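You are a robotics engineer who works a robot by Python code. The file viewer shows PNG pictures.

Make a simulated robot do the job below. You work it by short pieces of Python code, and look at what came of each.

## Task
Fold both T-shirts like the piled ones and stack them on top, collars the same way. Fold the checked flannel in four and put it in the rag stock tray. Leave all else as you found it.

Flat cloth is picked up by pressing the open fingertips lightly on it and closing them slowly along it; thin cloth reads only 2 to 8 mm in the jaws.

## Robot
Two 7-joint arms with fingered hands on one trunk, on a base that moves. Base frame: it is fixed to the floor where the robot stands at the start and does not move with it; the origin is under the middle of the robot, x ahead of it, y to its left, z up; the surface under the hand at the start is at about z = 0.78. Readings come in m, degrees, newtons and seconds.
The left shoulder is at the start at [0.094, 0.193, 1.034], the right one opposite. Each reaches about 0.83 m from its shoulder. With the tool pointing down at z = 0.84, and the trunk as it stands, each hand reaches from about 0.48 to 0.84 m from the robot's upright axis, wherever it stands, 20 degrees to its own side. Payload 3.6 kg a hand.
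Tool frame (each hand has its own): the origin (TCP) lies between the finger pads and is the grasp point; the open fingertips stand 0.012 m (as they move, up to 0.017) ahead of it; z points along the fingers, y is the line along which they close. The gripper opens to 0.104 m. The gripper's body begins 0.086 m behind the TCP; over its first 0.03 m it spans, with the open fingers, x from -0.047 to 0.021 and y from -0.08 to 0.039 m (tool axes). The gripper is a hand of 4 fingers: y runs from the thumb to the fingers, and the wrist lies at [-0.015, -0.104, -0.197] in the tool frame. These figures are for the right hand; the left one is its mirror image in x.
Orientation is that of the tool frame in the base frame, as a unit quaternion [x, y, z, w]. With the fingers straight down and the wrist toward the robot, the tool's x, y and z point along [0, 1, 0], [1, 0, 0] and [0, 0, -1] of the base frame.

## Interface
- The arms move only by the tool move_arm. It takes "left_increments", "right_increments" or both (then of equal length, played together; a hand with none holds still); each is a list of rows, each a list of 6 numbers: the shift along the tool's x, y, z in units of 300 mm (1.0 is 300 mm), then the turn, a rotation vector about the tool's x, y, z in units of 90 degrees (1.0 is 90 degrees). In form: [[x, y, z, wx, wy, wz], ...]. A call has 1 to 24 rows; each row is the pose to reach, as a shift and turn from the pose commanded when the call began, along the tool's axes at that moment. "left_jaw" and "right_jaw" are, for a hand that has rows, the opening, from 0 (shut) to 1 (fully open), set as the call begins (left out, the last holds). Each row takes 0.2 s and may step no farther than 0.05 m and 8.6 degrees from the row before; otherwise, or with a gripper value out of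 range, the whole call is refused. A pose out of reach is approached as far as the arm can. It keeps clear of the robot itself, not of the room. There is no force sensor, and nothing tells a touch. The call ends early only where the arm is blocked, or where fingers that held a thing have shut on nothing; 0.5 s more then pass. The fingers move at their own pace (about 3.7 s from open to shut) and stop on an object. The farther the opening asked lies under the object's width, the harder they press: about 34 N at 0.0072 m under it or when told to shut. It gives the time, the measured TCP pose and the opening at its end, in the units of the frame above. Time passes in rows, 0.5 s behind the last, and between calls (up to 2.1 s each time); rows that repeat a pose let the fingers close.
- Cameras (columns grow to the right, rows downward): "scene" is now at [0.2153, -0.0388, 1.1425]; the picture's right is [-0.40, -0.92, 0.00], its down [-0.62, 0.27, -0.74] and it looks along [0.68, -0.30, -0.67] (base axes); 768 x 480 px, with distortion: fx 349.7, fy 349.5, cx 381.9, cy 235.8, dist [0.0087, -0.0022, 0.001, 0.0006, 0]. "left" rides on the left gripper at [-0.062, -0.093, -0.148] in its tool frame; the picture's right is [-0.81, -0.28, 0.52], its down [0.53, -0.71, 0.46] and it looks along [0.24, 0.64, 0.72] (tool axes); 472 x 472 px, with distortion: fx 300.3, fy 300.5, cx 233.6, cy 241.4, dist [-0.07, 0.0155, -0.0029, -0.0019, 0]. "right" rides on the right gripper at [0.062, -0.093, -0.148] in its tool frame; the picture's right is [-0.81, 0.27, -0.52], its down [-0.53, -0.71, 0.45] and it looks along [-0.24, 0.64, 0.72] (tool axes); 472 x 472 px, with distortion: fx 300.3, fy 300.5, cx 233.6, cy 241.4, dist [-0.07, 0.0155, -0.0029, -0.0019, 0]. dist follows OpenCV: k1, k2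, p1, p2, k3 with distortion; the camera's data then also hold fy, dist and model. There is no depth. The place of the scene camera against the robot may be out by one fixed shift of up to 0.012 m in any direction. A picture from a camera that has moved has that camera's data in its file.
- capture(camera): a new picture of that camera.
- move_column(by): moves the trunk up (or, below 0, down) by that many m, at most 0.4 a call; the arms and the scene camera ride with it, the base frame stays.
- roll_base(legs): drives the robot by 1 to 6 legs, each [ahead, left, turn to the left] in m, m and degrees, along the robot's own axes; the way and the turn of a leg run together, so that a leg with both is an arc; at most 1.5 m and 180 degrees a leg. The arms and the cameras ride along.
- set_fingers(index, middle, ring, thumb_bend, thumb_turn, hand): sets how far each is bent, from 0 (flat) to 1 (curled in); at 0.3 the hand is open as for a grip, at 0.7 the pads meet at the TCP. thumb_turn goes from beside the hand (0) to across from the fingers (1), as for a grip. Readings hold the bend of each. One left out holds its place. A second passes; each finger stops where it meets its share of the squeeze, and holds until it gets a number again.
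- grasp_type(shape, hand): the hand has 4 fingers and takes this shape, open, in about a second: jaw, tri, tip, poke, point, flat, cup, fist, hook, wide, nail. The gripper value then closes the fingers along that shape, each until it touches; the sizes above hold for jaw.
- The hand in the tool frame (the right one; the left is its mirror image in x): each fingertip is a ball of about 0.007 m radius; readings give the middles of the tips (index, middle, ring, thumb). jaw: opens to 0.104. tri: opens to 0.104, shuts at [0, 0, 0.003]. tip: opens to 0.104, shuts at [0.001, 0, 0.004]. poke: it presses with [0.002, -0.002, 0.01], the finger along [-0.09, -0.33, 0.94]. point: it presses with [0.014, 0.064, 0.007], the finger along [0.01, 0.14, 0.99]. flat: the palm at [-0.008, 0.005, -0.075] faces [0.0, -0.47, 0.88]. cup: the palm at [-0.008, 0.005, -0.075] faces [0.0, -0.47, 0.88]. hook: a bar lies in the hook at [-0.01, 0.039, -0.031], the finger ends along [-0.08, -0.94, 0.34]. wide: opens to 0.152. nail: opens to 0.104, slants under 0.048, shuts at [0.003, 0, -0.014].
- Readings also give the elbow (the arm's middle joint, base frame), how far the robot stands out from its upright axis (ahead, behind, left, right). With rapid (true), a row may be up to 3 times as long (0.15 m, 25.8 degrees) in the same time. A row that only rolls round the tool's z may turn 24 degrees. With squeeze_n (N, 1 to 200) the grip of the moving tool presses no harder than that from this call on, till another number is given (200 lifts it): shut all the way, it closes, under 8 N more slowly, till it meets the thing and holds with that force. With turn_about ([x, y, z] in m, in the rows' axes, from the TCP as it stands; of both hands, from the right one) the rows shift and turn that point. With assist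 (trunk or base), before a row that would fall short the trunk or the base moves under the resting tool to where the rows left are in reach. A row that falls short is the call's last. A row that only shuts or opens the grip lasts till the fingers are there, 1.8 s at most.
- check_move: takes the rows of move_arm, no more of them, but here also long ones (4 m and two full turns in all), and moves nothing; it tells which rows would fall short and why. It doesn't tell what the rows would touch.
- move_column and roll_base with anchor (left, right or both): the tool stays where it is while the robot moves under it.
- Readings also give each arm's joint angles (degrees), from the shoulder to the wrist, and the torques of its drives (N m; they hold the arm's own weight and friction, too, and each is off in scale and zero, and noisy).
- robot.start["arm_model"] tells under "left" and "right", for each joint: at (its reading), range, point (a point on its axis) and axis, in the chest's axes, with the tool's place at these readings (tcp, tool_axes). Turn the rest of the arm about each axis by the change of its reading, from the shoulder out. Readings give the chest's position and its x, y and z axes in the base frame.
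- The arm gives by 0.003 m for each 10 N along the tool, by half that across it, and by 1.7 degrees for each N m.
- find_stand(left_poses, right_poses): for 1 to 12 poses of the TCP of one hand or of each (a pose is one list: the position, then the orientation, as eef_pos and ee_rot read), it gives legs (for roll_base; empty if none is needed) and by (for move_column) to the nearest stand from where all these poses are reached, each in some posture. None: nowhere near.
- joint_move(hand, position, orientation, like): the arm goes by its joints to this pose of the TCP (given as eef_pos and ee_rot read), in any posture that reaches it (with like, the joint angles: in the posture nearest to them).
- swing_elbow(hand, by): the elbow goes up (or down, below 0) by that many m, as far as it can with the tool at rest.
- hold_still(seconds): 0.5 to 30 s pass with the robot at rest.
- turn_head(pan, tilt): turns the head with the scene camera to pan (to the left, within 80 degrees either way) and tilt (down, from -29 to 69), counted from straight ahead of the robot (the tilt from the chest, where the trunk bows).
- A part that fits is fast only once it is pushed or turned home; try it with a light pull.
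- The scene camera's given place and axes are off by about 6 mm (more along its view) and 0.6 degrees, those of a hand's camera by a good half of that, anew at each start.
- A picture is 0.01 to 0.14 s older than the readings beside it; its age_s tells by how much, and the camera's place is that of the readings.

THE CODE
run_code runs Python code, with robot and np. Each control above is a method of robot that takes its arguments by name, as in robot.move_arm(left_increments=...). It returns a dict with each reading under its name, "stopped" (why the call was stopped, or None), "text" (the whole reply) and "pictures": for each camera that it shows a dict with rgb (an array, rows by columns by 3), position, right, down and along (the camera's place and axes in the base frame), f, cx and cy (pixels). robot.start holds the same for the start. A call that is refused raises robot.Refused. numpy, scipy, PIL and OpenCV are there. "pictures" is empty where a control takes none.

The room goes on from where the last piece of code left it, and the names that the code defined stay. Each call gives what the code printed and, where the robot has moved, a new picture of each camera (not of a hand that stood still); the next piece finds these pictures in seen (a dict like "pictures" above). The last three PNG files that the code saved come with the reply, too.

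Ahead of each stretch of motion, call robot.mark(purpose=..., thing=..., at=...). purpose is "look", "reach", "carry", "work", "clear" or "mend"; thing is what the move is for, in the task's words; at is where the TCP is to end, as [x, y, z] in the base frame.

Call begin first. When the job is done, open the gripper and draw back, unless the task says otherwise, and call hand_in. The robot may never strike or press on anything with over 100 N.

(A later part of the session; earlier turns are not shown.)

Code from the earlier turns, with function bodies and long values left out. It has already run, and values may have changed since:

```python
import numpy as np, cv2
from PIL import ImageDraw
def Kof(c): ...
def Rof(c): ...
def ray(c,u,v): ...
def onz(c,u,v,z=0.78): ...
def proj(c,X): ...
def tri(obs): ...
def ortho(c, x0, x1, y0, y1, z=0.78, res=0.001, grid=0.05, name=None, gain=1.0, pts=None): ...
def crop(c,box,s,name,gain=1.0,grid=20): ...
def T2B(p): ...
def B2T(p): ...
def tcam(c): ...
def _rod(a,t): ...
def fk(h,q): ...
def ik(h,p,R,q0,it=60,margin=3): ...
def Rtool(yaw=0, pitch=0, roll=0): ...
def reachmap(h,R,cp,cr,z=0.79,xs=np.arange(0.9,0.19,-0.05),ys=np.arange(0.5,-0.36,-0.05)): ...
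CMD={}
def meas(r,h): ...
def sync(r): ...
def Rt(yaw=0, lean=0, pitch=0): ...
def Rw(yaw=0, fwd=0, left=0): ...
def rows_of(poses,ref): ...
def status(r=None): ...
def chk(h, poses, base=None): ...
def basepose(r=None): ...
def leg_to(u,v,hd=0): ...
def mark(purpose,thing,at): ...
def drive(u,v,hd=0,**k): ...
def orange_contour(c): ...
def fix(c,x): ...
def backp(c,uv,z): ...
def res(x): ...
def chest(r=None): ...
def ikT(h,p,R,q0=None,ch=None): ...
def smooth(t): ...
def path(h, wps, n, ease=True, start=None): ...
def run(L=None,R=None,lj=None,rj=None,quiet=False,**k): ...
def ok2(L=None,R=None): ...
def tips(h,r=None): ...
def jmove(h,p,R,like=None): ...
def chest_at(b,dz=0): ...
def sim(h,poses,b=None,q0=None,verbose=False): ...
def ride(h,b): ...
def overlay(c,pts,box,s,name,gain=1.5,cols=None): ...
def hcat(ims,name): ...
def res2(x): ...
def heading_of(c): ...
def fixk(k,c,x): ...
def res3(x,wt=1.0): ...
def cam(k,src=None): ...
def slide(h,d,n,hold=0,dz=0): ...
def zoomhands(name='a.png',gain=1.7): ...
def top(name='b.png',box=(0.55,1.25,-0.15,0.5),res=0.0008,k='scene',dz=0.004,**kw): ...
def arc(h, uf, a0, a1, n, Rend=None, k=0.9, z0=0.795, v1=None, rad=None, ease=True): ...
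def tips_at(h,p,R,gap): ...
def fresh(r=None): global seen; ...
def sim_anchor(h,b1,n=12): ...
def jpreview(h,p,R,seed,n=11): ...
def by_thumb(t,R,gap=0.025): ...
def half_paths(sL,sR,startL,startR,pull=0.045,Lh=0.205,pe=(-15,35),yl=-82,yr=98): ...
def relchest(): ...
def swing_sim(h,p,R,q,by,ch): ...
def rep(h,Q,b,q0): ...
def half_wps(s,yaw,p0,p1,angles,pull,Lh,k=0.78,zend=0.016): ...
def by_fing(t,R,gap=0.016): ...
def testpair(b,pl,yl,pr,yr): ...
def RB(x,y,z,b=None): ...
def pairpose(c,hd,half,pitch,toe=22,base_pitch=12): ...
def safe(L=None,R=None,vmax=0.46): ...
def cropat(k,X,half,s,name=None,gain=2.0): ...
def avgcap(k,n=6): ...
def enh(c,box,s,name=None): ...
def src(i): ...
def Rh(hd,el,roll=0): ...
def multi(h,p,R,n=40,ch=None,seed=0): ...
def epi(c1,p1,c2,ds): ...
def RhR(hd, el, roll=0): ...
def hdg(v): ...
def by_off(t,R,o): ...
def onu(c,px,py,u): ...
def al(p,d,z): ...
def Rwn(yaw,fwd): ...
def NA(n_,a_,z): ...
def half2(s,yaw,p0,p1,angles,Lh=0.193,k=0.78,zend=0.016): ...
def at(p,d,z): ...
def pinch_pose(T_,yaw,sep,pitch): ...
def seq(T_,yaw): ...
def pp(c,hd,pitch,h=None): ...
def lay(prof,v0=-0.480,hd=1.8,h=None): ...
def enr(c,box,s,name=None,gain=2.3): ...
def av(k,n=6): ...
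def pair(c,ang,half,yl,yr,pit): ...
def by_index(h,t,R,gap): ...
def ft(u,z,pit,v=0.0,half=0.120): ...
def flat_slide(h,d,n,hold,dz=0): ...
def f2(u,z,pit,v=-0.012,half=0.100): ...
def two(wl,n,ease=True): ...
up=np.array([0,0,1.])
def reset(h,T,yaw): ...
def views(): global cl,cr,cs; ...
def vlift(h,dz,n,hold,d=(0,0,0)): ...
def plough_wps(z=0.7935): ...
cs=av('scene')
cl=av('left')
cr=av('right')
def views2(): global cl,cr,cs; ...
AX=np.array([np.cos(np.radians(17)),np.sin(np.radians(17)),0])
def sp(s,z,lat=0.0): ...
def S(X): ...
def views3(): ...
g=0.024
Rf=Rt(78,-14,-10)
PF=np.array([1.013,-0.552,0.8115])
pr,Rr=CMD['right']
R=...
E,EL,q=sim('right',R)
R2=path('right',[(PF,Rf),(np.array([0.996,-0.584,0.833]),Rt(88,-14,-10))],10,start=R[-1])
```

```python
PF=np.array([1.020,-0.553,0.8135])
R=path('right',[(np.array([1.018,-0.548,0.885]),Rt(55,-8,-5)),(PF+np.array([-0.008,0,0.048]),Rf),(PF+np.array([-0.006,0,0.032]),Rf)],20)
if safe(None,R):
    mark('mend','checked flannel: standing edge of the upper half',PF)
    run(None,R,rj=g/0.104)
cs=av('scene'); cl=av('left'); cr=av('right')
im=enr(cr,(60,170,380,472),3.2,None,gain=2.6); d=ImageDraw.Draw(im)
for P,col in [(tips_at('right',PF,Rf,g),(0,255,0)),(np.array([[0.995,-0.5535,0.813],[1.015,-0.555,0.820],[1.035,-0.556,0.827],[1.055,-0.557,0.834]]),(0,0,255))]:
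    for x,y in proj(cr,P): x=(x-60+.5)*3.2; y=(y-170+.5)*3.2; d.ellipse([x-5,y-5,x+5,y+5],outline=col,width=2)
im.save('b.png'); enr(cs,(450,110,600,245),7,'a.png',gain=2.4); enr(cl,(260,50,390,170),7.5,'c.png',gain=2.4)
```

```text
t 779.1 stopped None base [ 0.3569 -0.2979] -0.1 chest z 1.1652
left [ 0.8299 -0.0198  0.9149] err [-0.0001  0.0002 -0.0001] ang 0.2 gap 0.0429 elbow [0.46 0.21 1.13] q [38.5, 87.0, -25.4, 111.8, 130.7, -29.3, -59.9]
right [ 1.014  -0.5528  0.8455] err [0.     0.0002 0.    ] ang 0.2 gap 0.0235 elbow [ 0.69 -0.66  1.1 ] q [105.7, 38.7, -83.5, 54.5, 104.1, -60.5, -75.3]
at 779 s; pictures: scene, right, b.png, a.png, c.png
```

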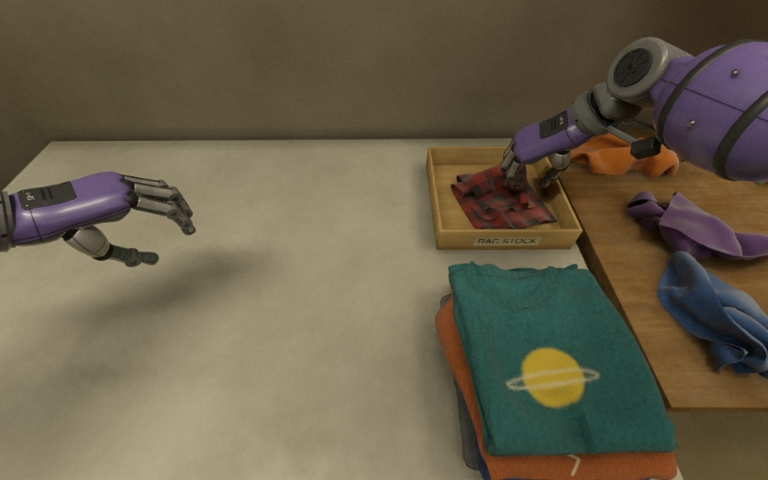

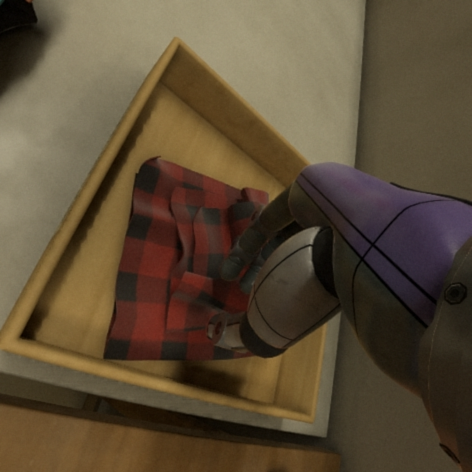

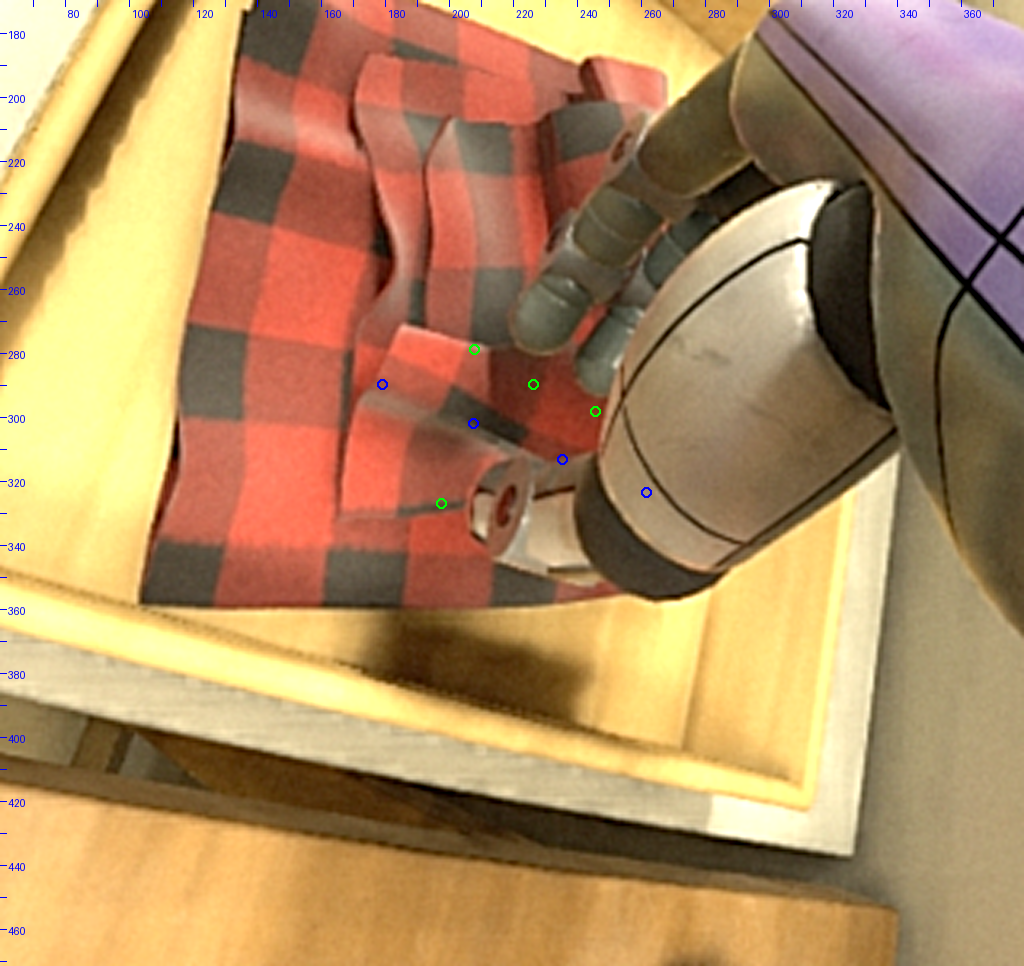

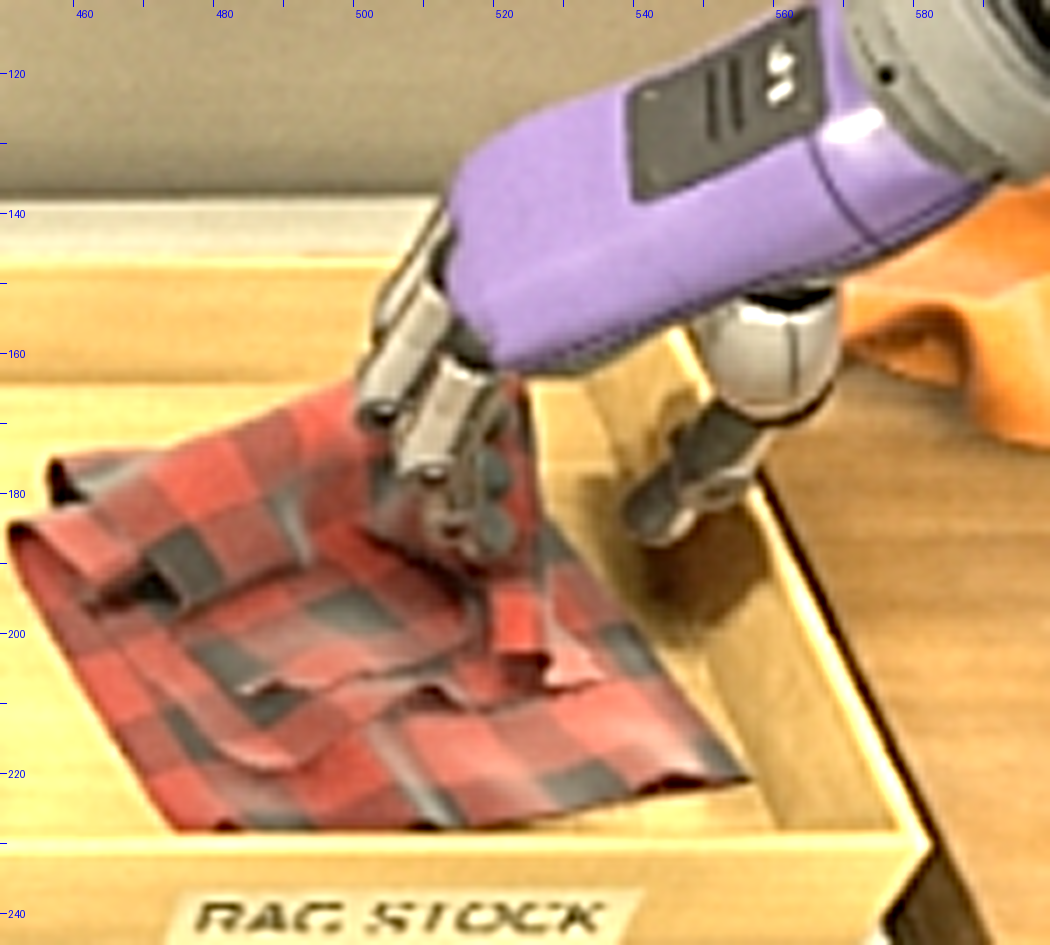

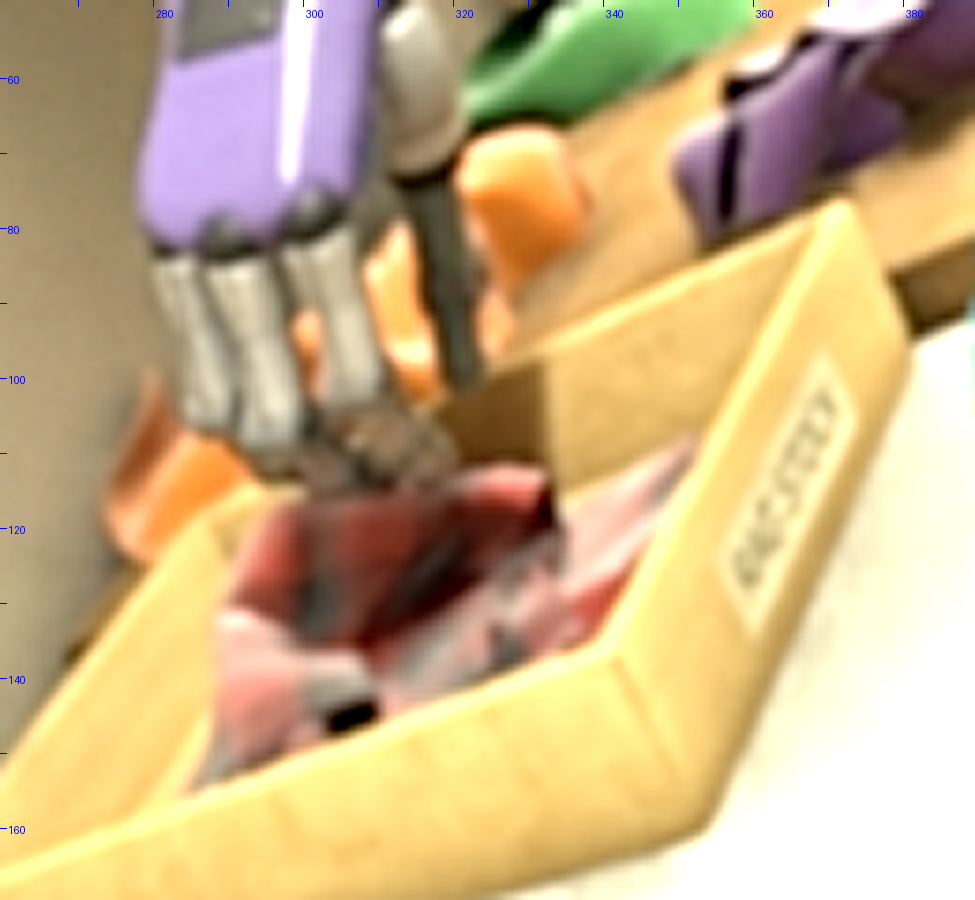

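```python
PF=np.array([1.019,-0.553,0.8125])
R=path('right',[(PF+np.array([-0.002,0,0.012]),Rf),(PF,Rf)],6)
if safe(None,R):
    run(None,R)
    print(tips('right').round(4))
    R=slide('right',-0.002,4,3)
    run(None,R,rj=0)
print(tips('right').round(4))
cs=av('scene'); cl=av('left'); cr=av('right')
enr(cr,(60,170,380,472),3.2,'b.png',gain=2.6); enr(cs,(450,110,600,245),7,'a.png',gain=2.4); enr(cl,(260,50,390,170),7.5,'c.png',gain=2.4)
```

```text
t 780.6 stopped None base [ 0.3569 -0.2979] -0.1 chest z 1.1652
left [ 0.8299 -0.0197  0.9149] err [-0.0001  0.0003 -0.0001] ang 0.2 gap 0.0429 elbow [0.46 0.21 1.13] q [38.5, 87.0, -25.4, 111.8, 130.7, -29.3, -59.9]
right [ 1.019  -0.5526  0.8122] err [-0.      0.0004 -0.0003] ang 0.3 gap 0.0235 elbow [ 0.69 -0.65  1.08] q [102.2, 35.3, -82.2, 48.1, 104.5, -58.9, -80.0]
[[ 1.0176 -0.5337  0.803 ]
 [ 1.0332 -0.5365  0.8073]
 [ 1.049  -0.538   0.8152]
 [ 1.0164 -0.5727  0.8128]]
t 783.9 stopped None base [ 0.3569 -0.2979] -0.1 chest z 1.1652
left [ 0.8299 -0.0197  0.9149] err [-0.0001  0.0003 -0.0001] ang 0.2 gap 0.0429 elbow [0.46 0.21 1.13] q [38.5, 87.0, -25.4, 111.8, 130.7, -29.3, -59.9]
right [ 1.0188 -0.5549  0.813 ] err [ 0.0002 -0.      0.0002] ang 0.2 gap 0.0 elbow [ 0.69 -0.65  1.08] q [102.2, 35.5, -82.1, 48.0, 104.5, -59.0, -80.1]
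[[ 1.0136 -0.5499  0.8054]
 [ 1.0315 -0.5572  0.8112]
 [ 1.0444 -0.559   0.8195]
 [ 1.0189 -0.5603  0.8108]]
at 784 s; pictures: scene, right, b.png, a.png, c.png
```

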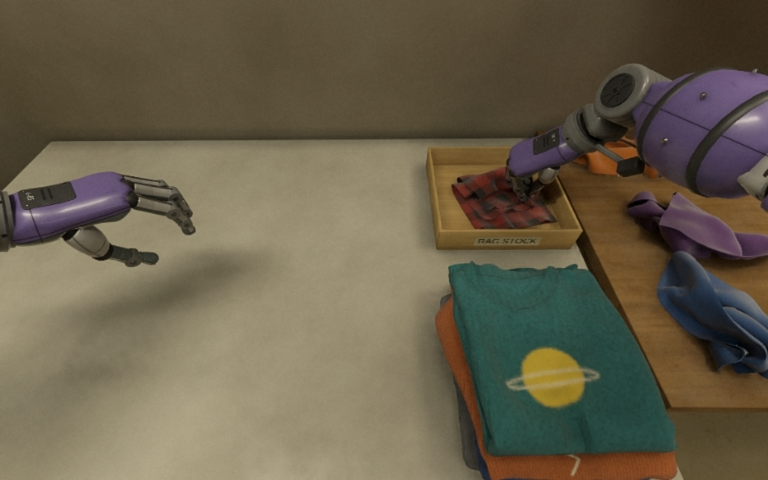

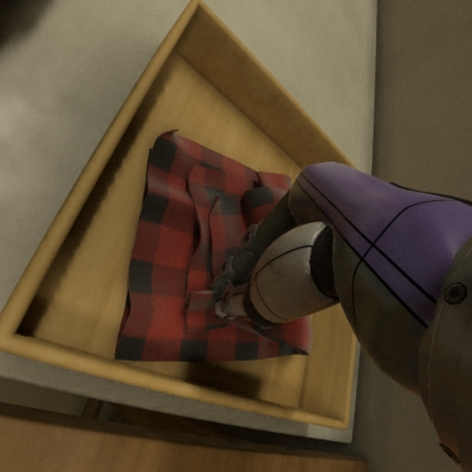

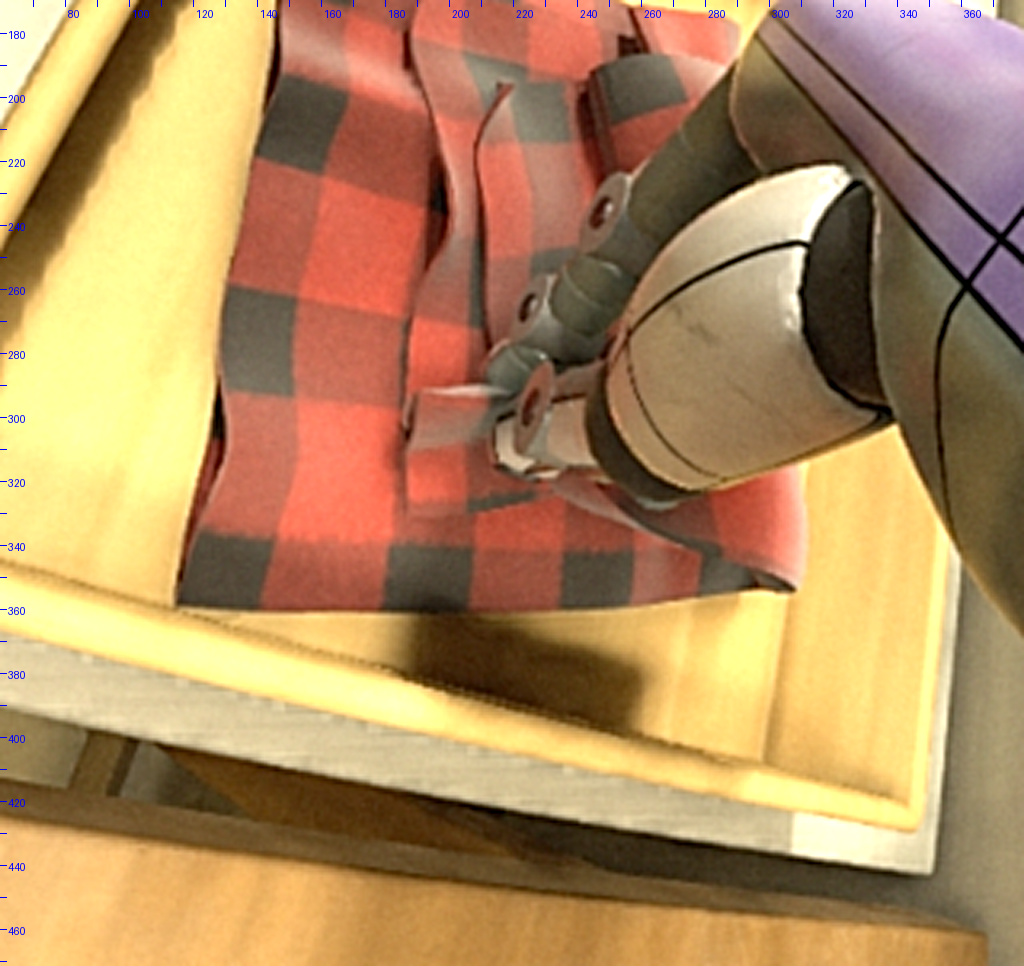

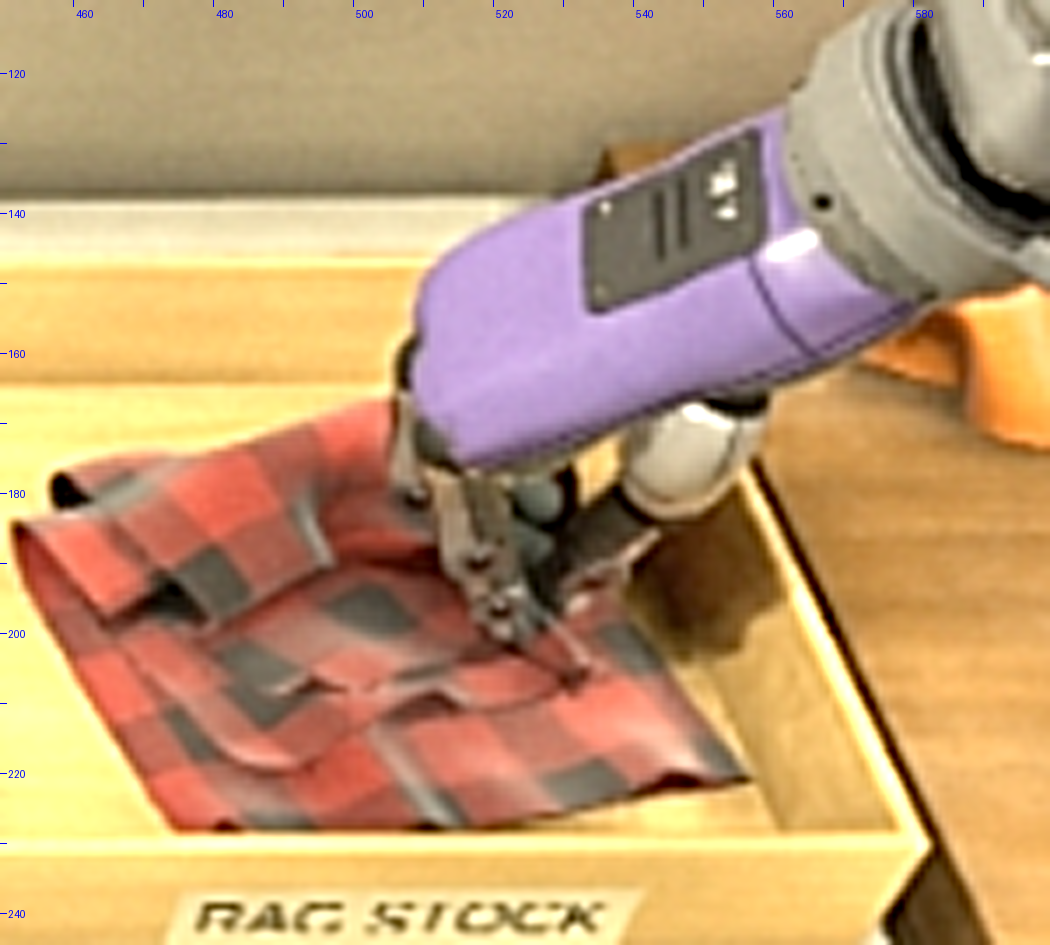

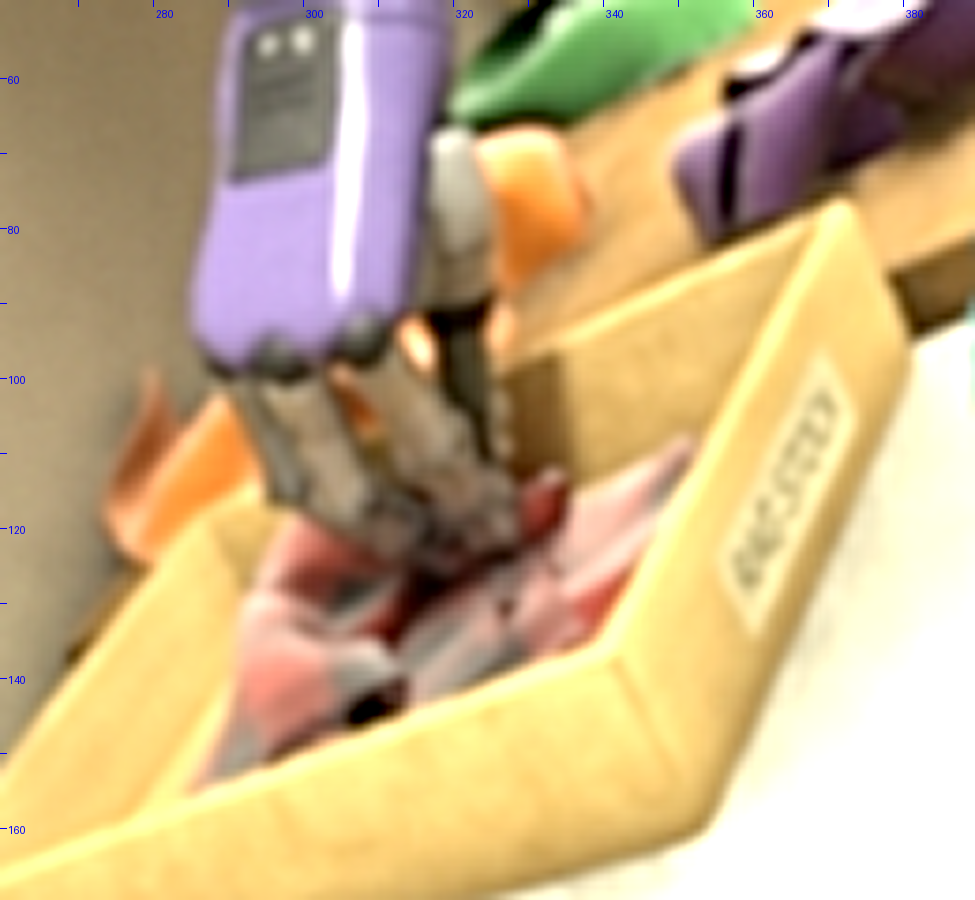

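```python
R=path('right',[(np.array([1.012,-0.558,0.828]),Rf),(np.array([0.996,-0.570,0.836]),Rt(80,-14,-10))],8)
if safe(None,R):
    mark('mend','checked flannel: draw the upper corner onto the lower one',(0.996,-0.57,0.836))
    run(None,R)
cs=av('scene'); cl=av('left'); cr=av('right')
enr(cr,(80,100,380,400),3.3,'b.png',gain=2.8); enr(cs,(440,120,590,245),7,'a.png',gain=2.6); enr(cl,(260,50,390,170),7.5,'c.png',gain=2.6)
```

```text
t 785.9 stopped None base [ 0.3569 -0.2979] -0.1 chest z 1.1652
left [ 0.8299 -0.0198  0.9149] err [-0.0001  0.0002 -0.0001] ang 0.2 gap 0.0429 elbow [0.46 0.21 1.13] q [38.5, 87.0, -25.4, 111.8, 130.7, -29.3, -59.9]
right [ 0.9961 -0.5695  0.8363] err [0.0001 0.0005 0.0003] ang 0.3 gap 0.0 elbow [ 0.67 -0.68  1.09] q [103.2, 43.0, -81.6, 59.3, 103.3, -60.5, -76.9]
at 786 s; pictures: scene, right, b.png, a.png, c.png
```

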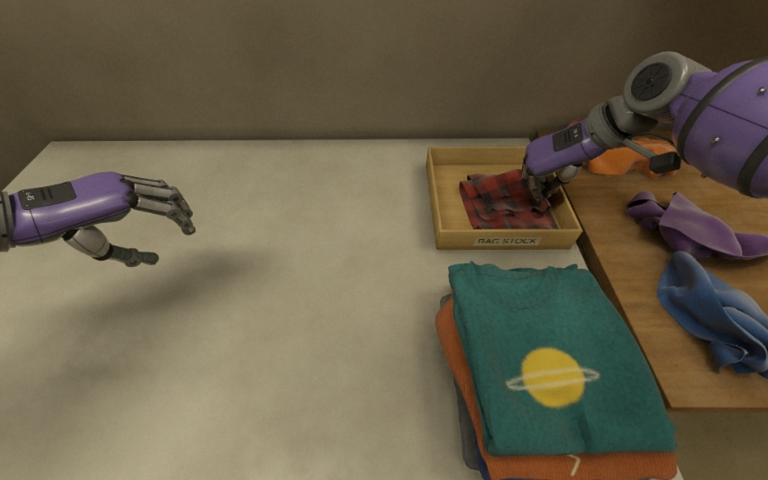

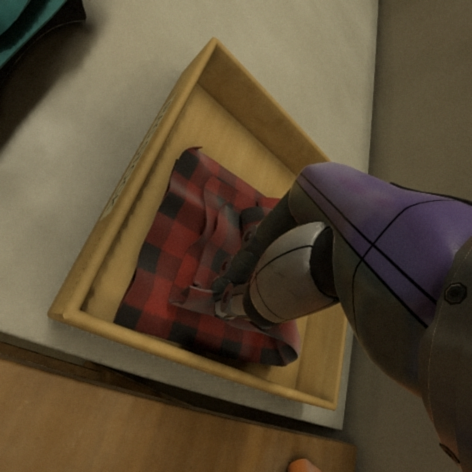

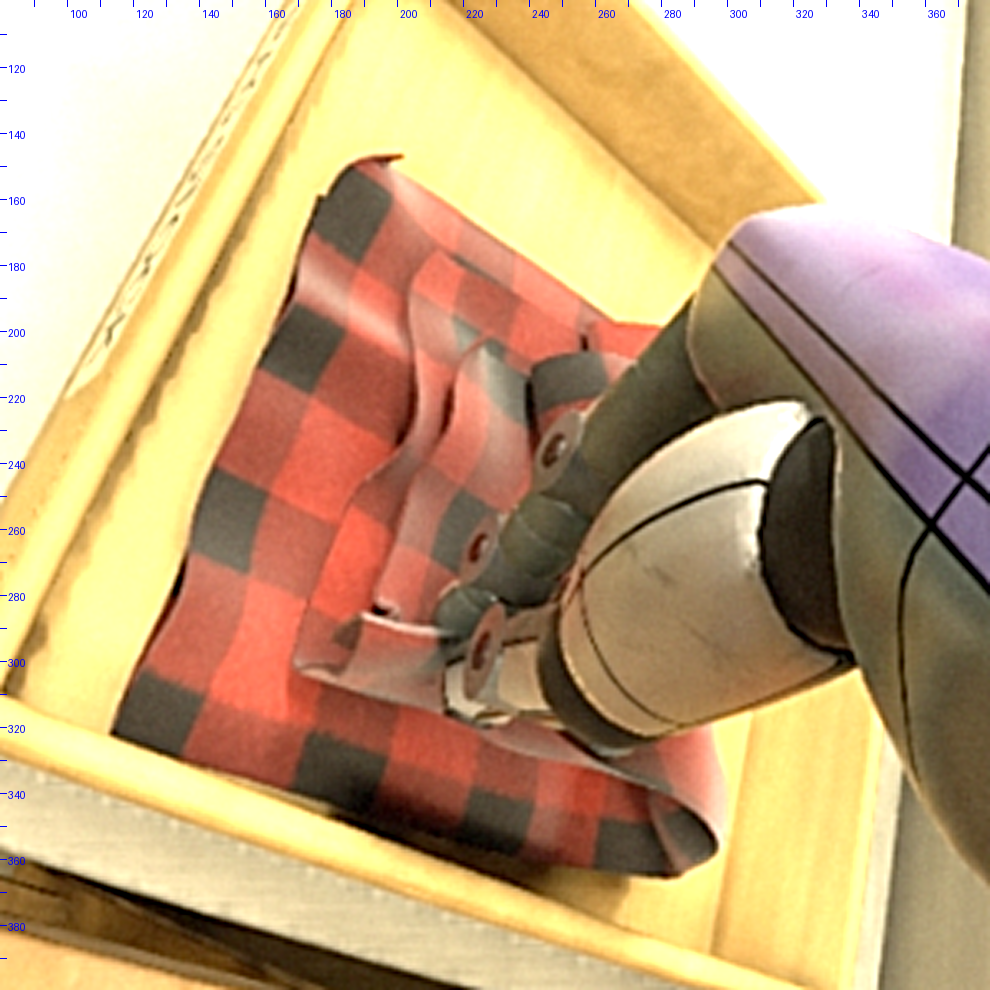

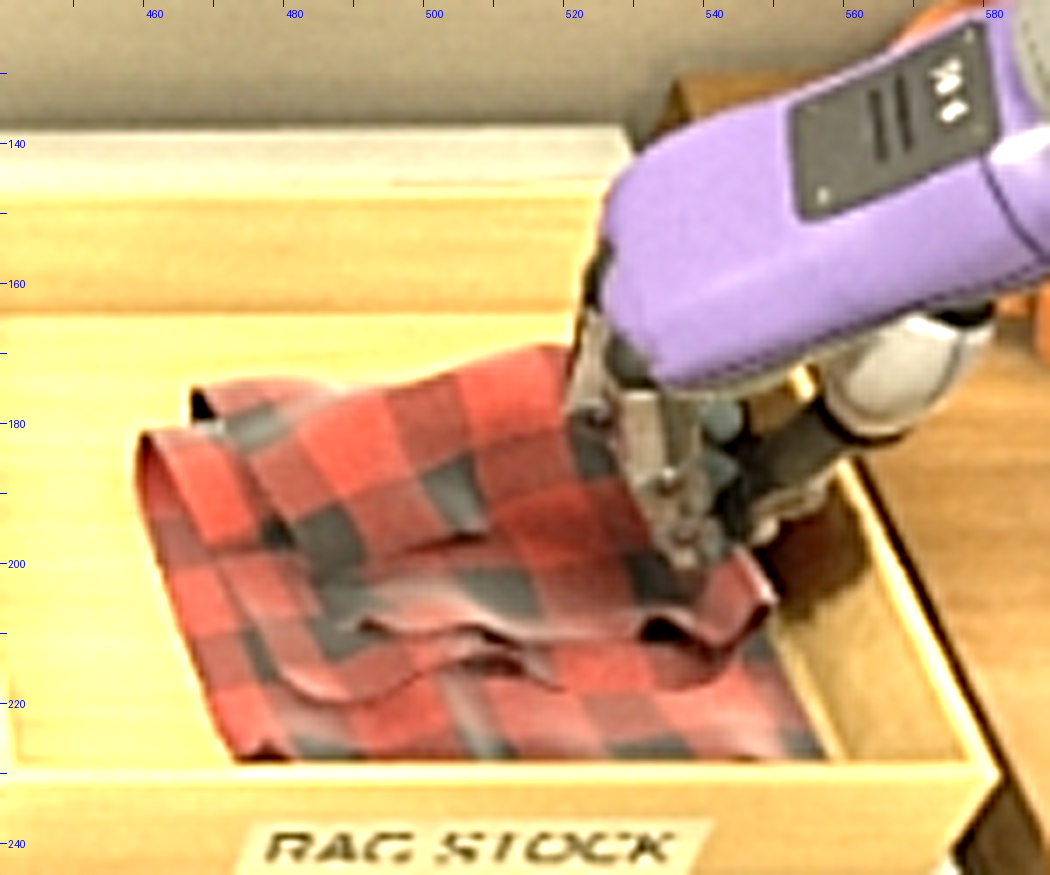

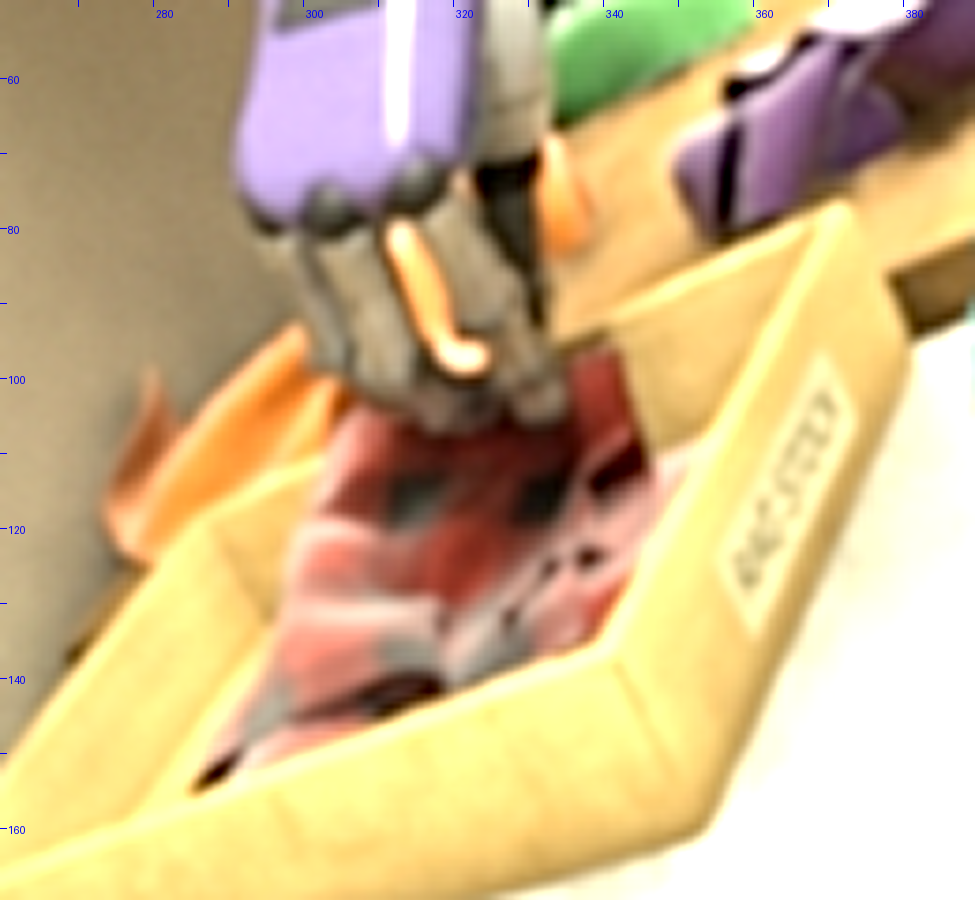

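```python
ortho(cr,0.90,1.15,-0.63,-0.37,z=0.792,res=0.0003,gain=2.6,name='c.png')
ortho(cs,0.90,1.15,-0.63,-0.37,z=0.795,res=0.0003,gain=2.4,name='a.png')
print('low R',onz(cr,113,322,0.789),'low L',onz(cr,177,159,0.79),'far R',onz(cr,285,365,0.79))
for n,a,b in [('crest corner',(550,205),(189,287)),('L3 fold corner',(540,217),(169,301)),('L4 corner',(490,209),(225,202)),('L3 corner',(485,220),(213,177))]:
    X,e=tri([(cs,*a),(cr,*b)]); print(n,X.round(4),e)
```

```text
low R [ 0.9499 -0.6035  0.789 ] low L [ 0.9427 -0.4743  0.79  ] far R [ 1.1112 -0.5869  0.79  ]
crest corner [ 0.967  -0.5757  0.8356] [0.0004, 0.0004]
L3 fold corner [ 0.9795 -0.5775  0.792 ] [0.0004, 0.0004]
L4 corner [ 0.9908 -0.4878  0.8013] [0.0009, 0.0009]
L3 corner [ 0.971  -0.4748  0.7982] [0.0023, 0.0023]
at 786 s; pictures: c.png, a.png
```

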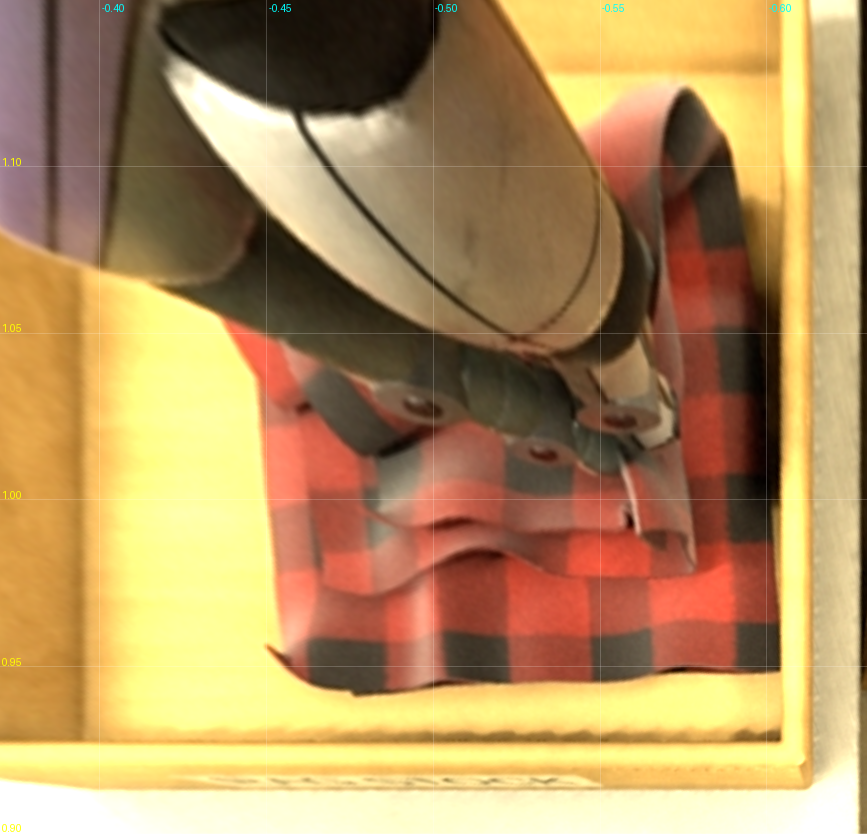

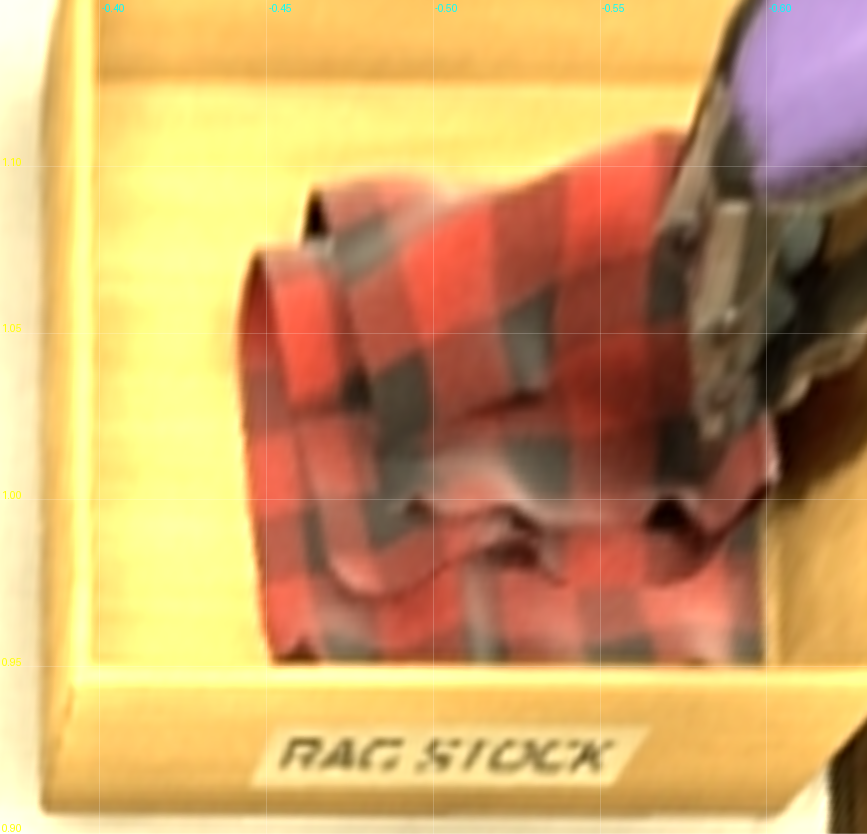

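```python
Rf2=Rt(80,-14,-10)
R=path('right',[(np.array([0.984,-0.574,0.842]),Rf2),(np.array([0.968,-0.577,0.841]),Rf2)],7)
if safe(None,R):
    mark('mend','checked flannel: draw the upper corner onto the lower one',(0.968,-0.577,0.841))
    run(None,R)
def views4():
    global cs,cl,cr
    cs=av('scene'); cl=av('left'); cr=av('right')
    enr(cr,(80,100,380,400),3.3,'b.png',gain=2.8); enr(cs,(440,120,590,245),7,'a.png',gain=2.6)
    ortho(cr,0.90,1.15,-0.63,-0.37,z=0.792,res=0.0003,gain=2.6,name='c.png')
views4()
```

```text
t 787.5 stopped None base [ 0.3569 -0.2979] -0.1 chest z 1.1639
left [ 0.8299 -0.0198  0.9149] err [-0.0001  0.0002 -0.0001] ang 0.3 gap 0.0429 elbow [0.46 0.21 1.13] q [38.5, 87.2, -25.3, 111.9, 130.9, -29.3, -59.9]
right [ 0.9677 -0.5766  0.8405] err [-0.0003  0.0004 -0.0005] ang 0.4 gap 0.0 elbow [ 0.65 -0.71  1.1 ] q [104.0, 49.9, -84.2, 70.3, 103.1, -58.3, -72.4]
at 788 s; pictures: scene, right, b.png, a.png, c.png
```

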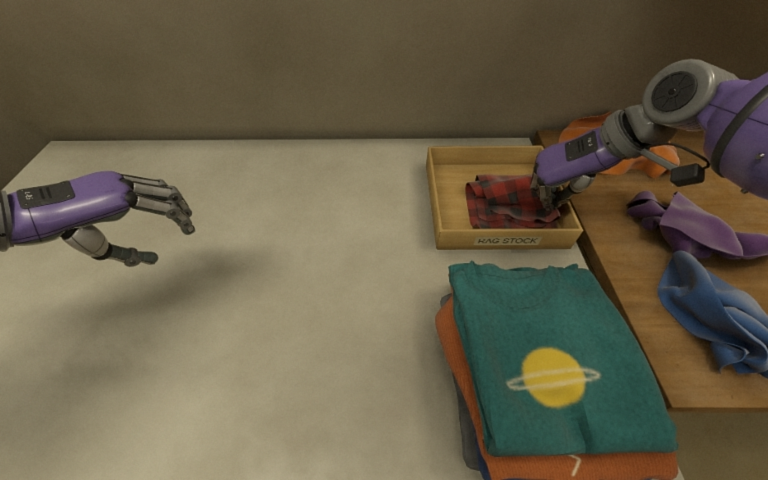

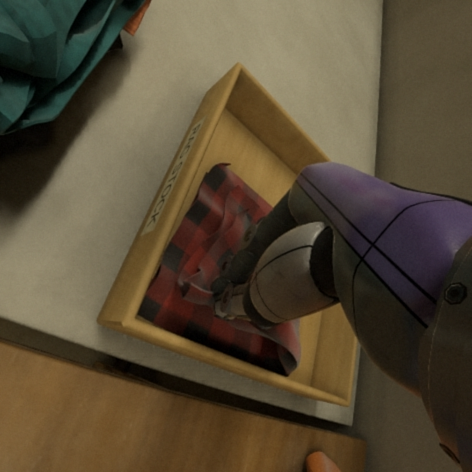

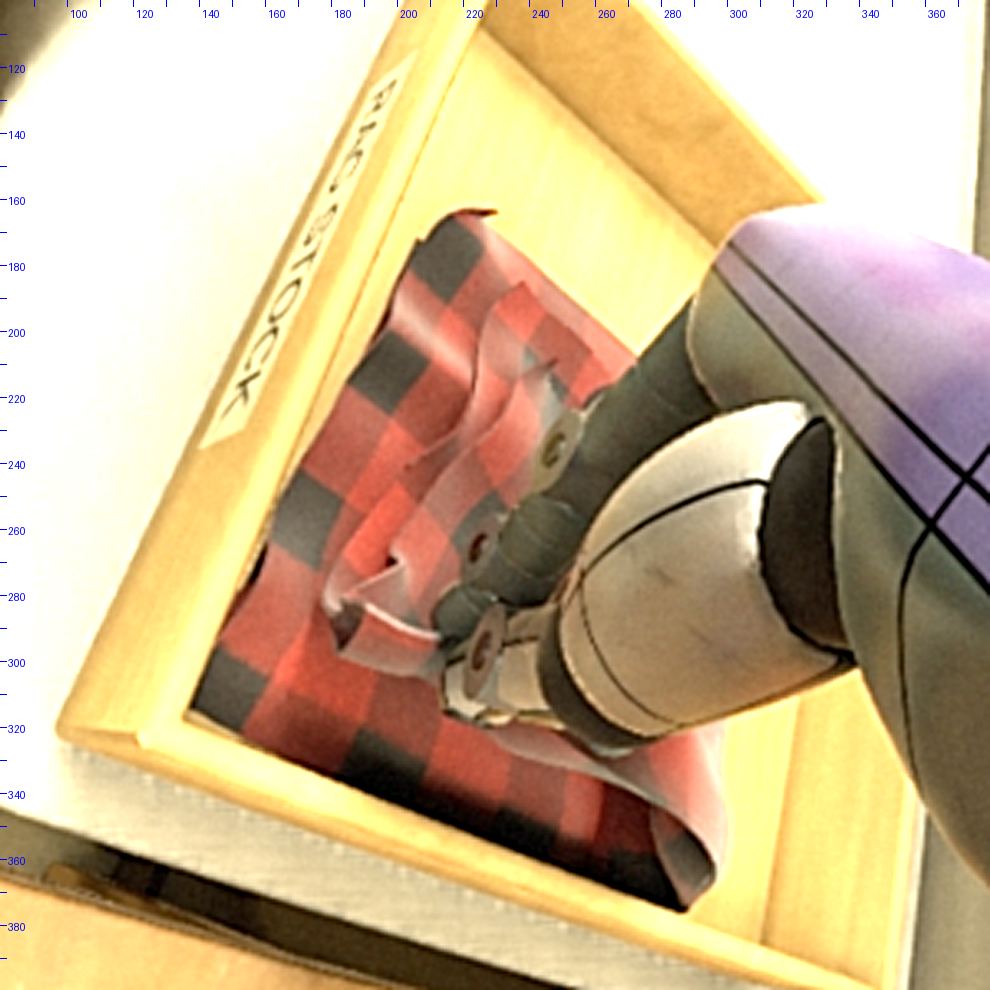

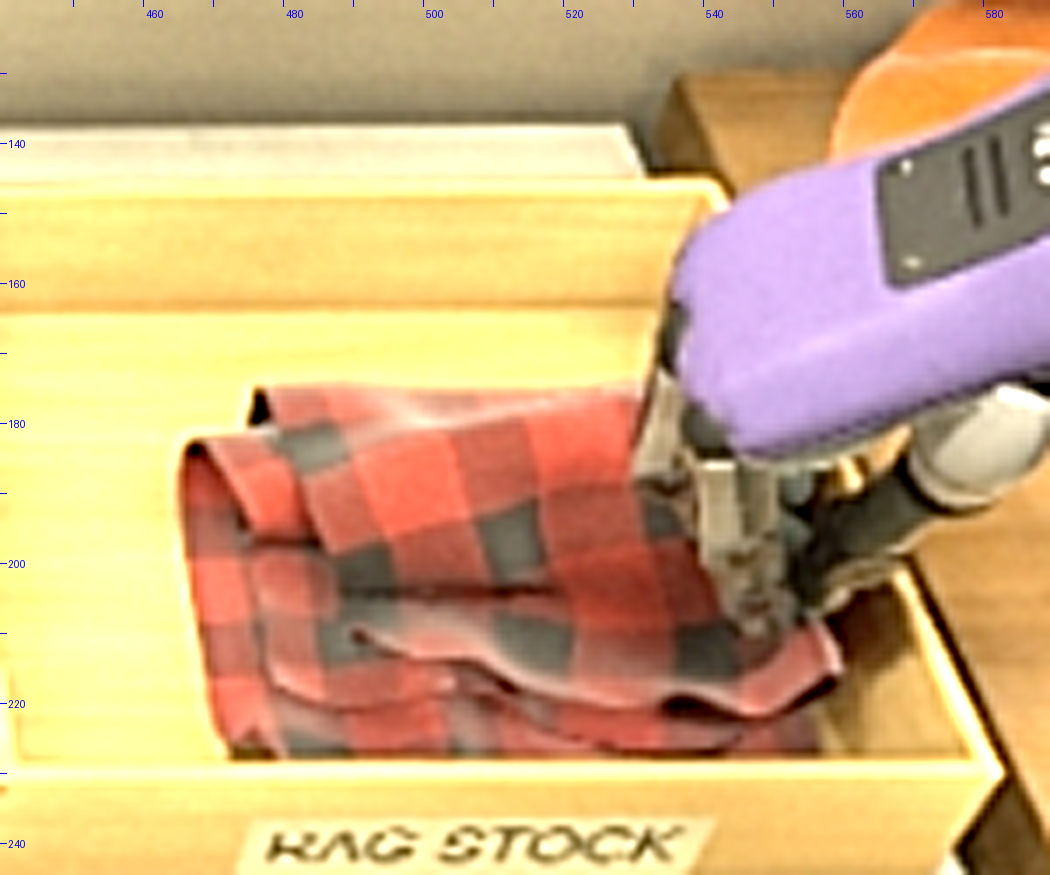

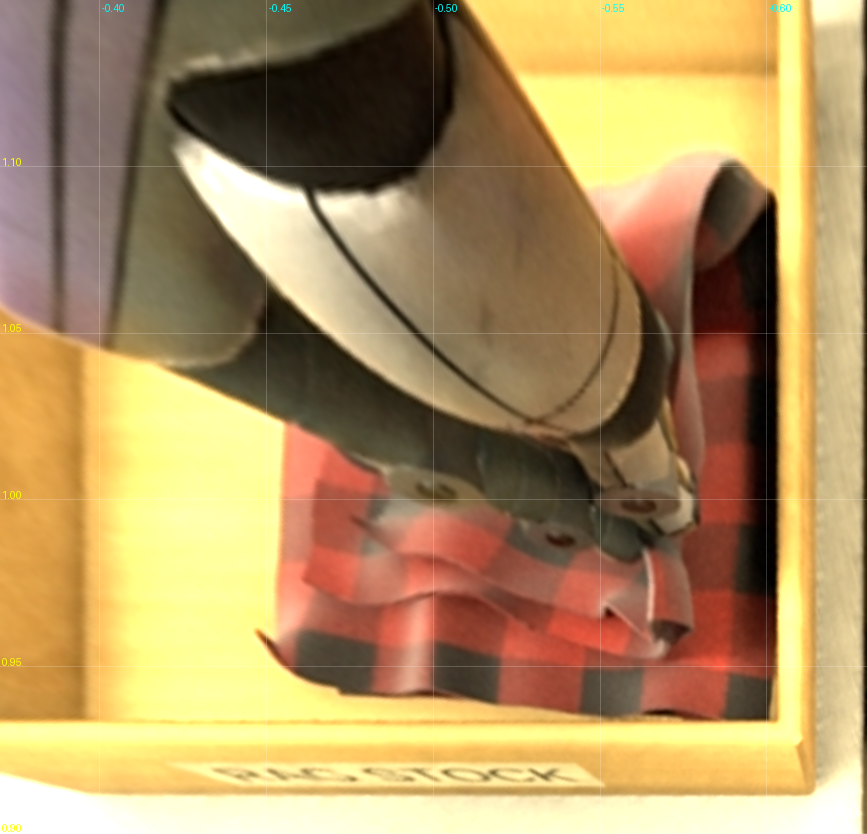

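```python
R=path('right',[(np.array([0.961,-0.584,0.8345]),Rf2)],4)
if safe(None,R):
    mark('mend','checked flannel: set the upper corner on the lower one',(0.961,-0.584,0.8345))
    run(None,R,quiet=True)
g=0.020
# thumb rises over the rim while the fingers stay and nudge the edge outward
t0=tips('right'); print(t0.round(4))
w1=by_index('right',t0[0]+np.array([0,0.002,0.0]),Rt(80,-14,-20),g)
w2=by_index('right',t0[0]+np.array([0,-0.010,0.002]),Rt(80,-14,-22),g)
print(tips_at('right',*w1,g).round(4),tips_at('right',*w2,g).round(4))
R=path('right',[w1,w2,(w2[0]+np.array([0,0.002,0.035]),Rt(74,-12,-16))],12)
if safe(None,R):
    mark('clear','checked flannel: let go of the corner',R[-1][0])
    run(None,R,rj=g/0.104)
views4()
```

```text
[[ 0.956  -0.5786  0.8267]
 [ 0.9741 -0.5854  0.8326]
 [ 0.987  -0.5868  0.8409]
 [ 0.9616 -0.5889  0.8322]]
[[ 0.956  -0.5766  0.8267]
 [ 0.9725 -0.5781  0.8306]
 [ 0.9873 -0.578   0.8379]
 [ 0.9561 -0.6082  0.8406]] [[ 0.956  -0.5886  0.8287]
 [ 0.9725 -0.59    0.8326]
 [ 0.9873 -0.5896  0.8397]
 [ 0.9562 -0.6197  0.8437]]
t 791.5 stopped None base [ 0.3569 -0.2979] -0.1 chest z 1.1643
left [ 0.8299 -0.0198  0.9148] err [-0.0001  0.0002 -0.0002] ang 0.2 gap 0.0429 elbow [0.46 0.21 1.13] q [38.5, 87.1, -25.3, 111.8, 130.9, -29.3, -59.9]
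right [ 0.9581 -0.6008  0.875 ] err [-0.0002  0.0003 -0.0001] ang 0.2 gap 0.0197 elbow [ 0.64 -0.72  1.12] q [110.1, 52.0, -87.1, 74.0, 97.7, -63.6, -60.8]
at 791 s; pictures: scene, right, b.png, a.png, c.png
```

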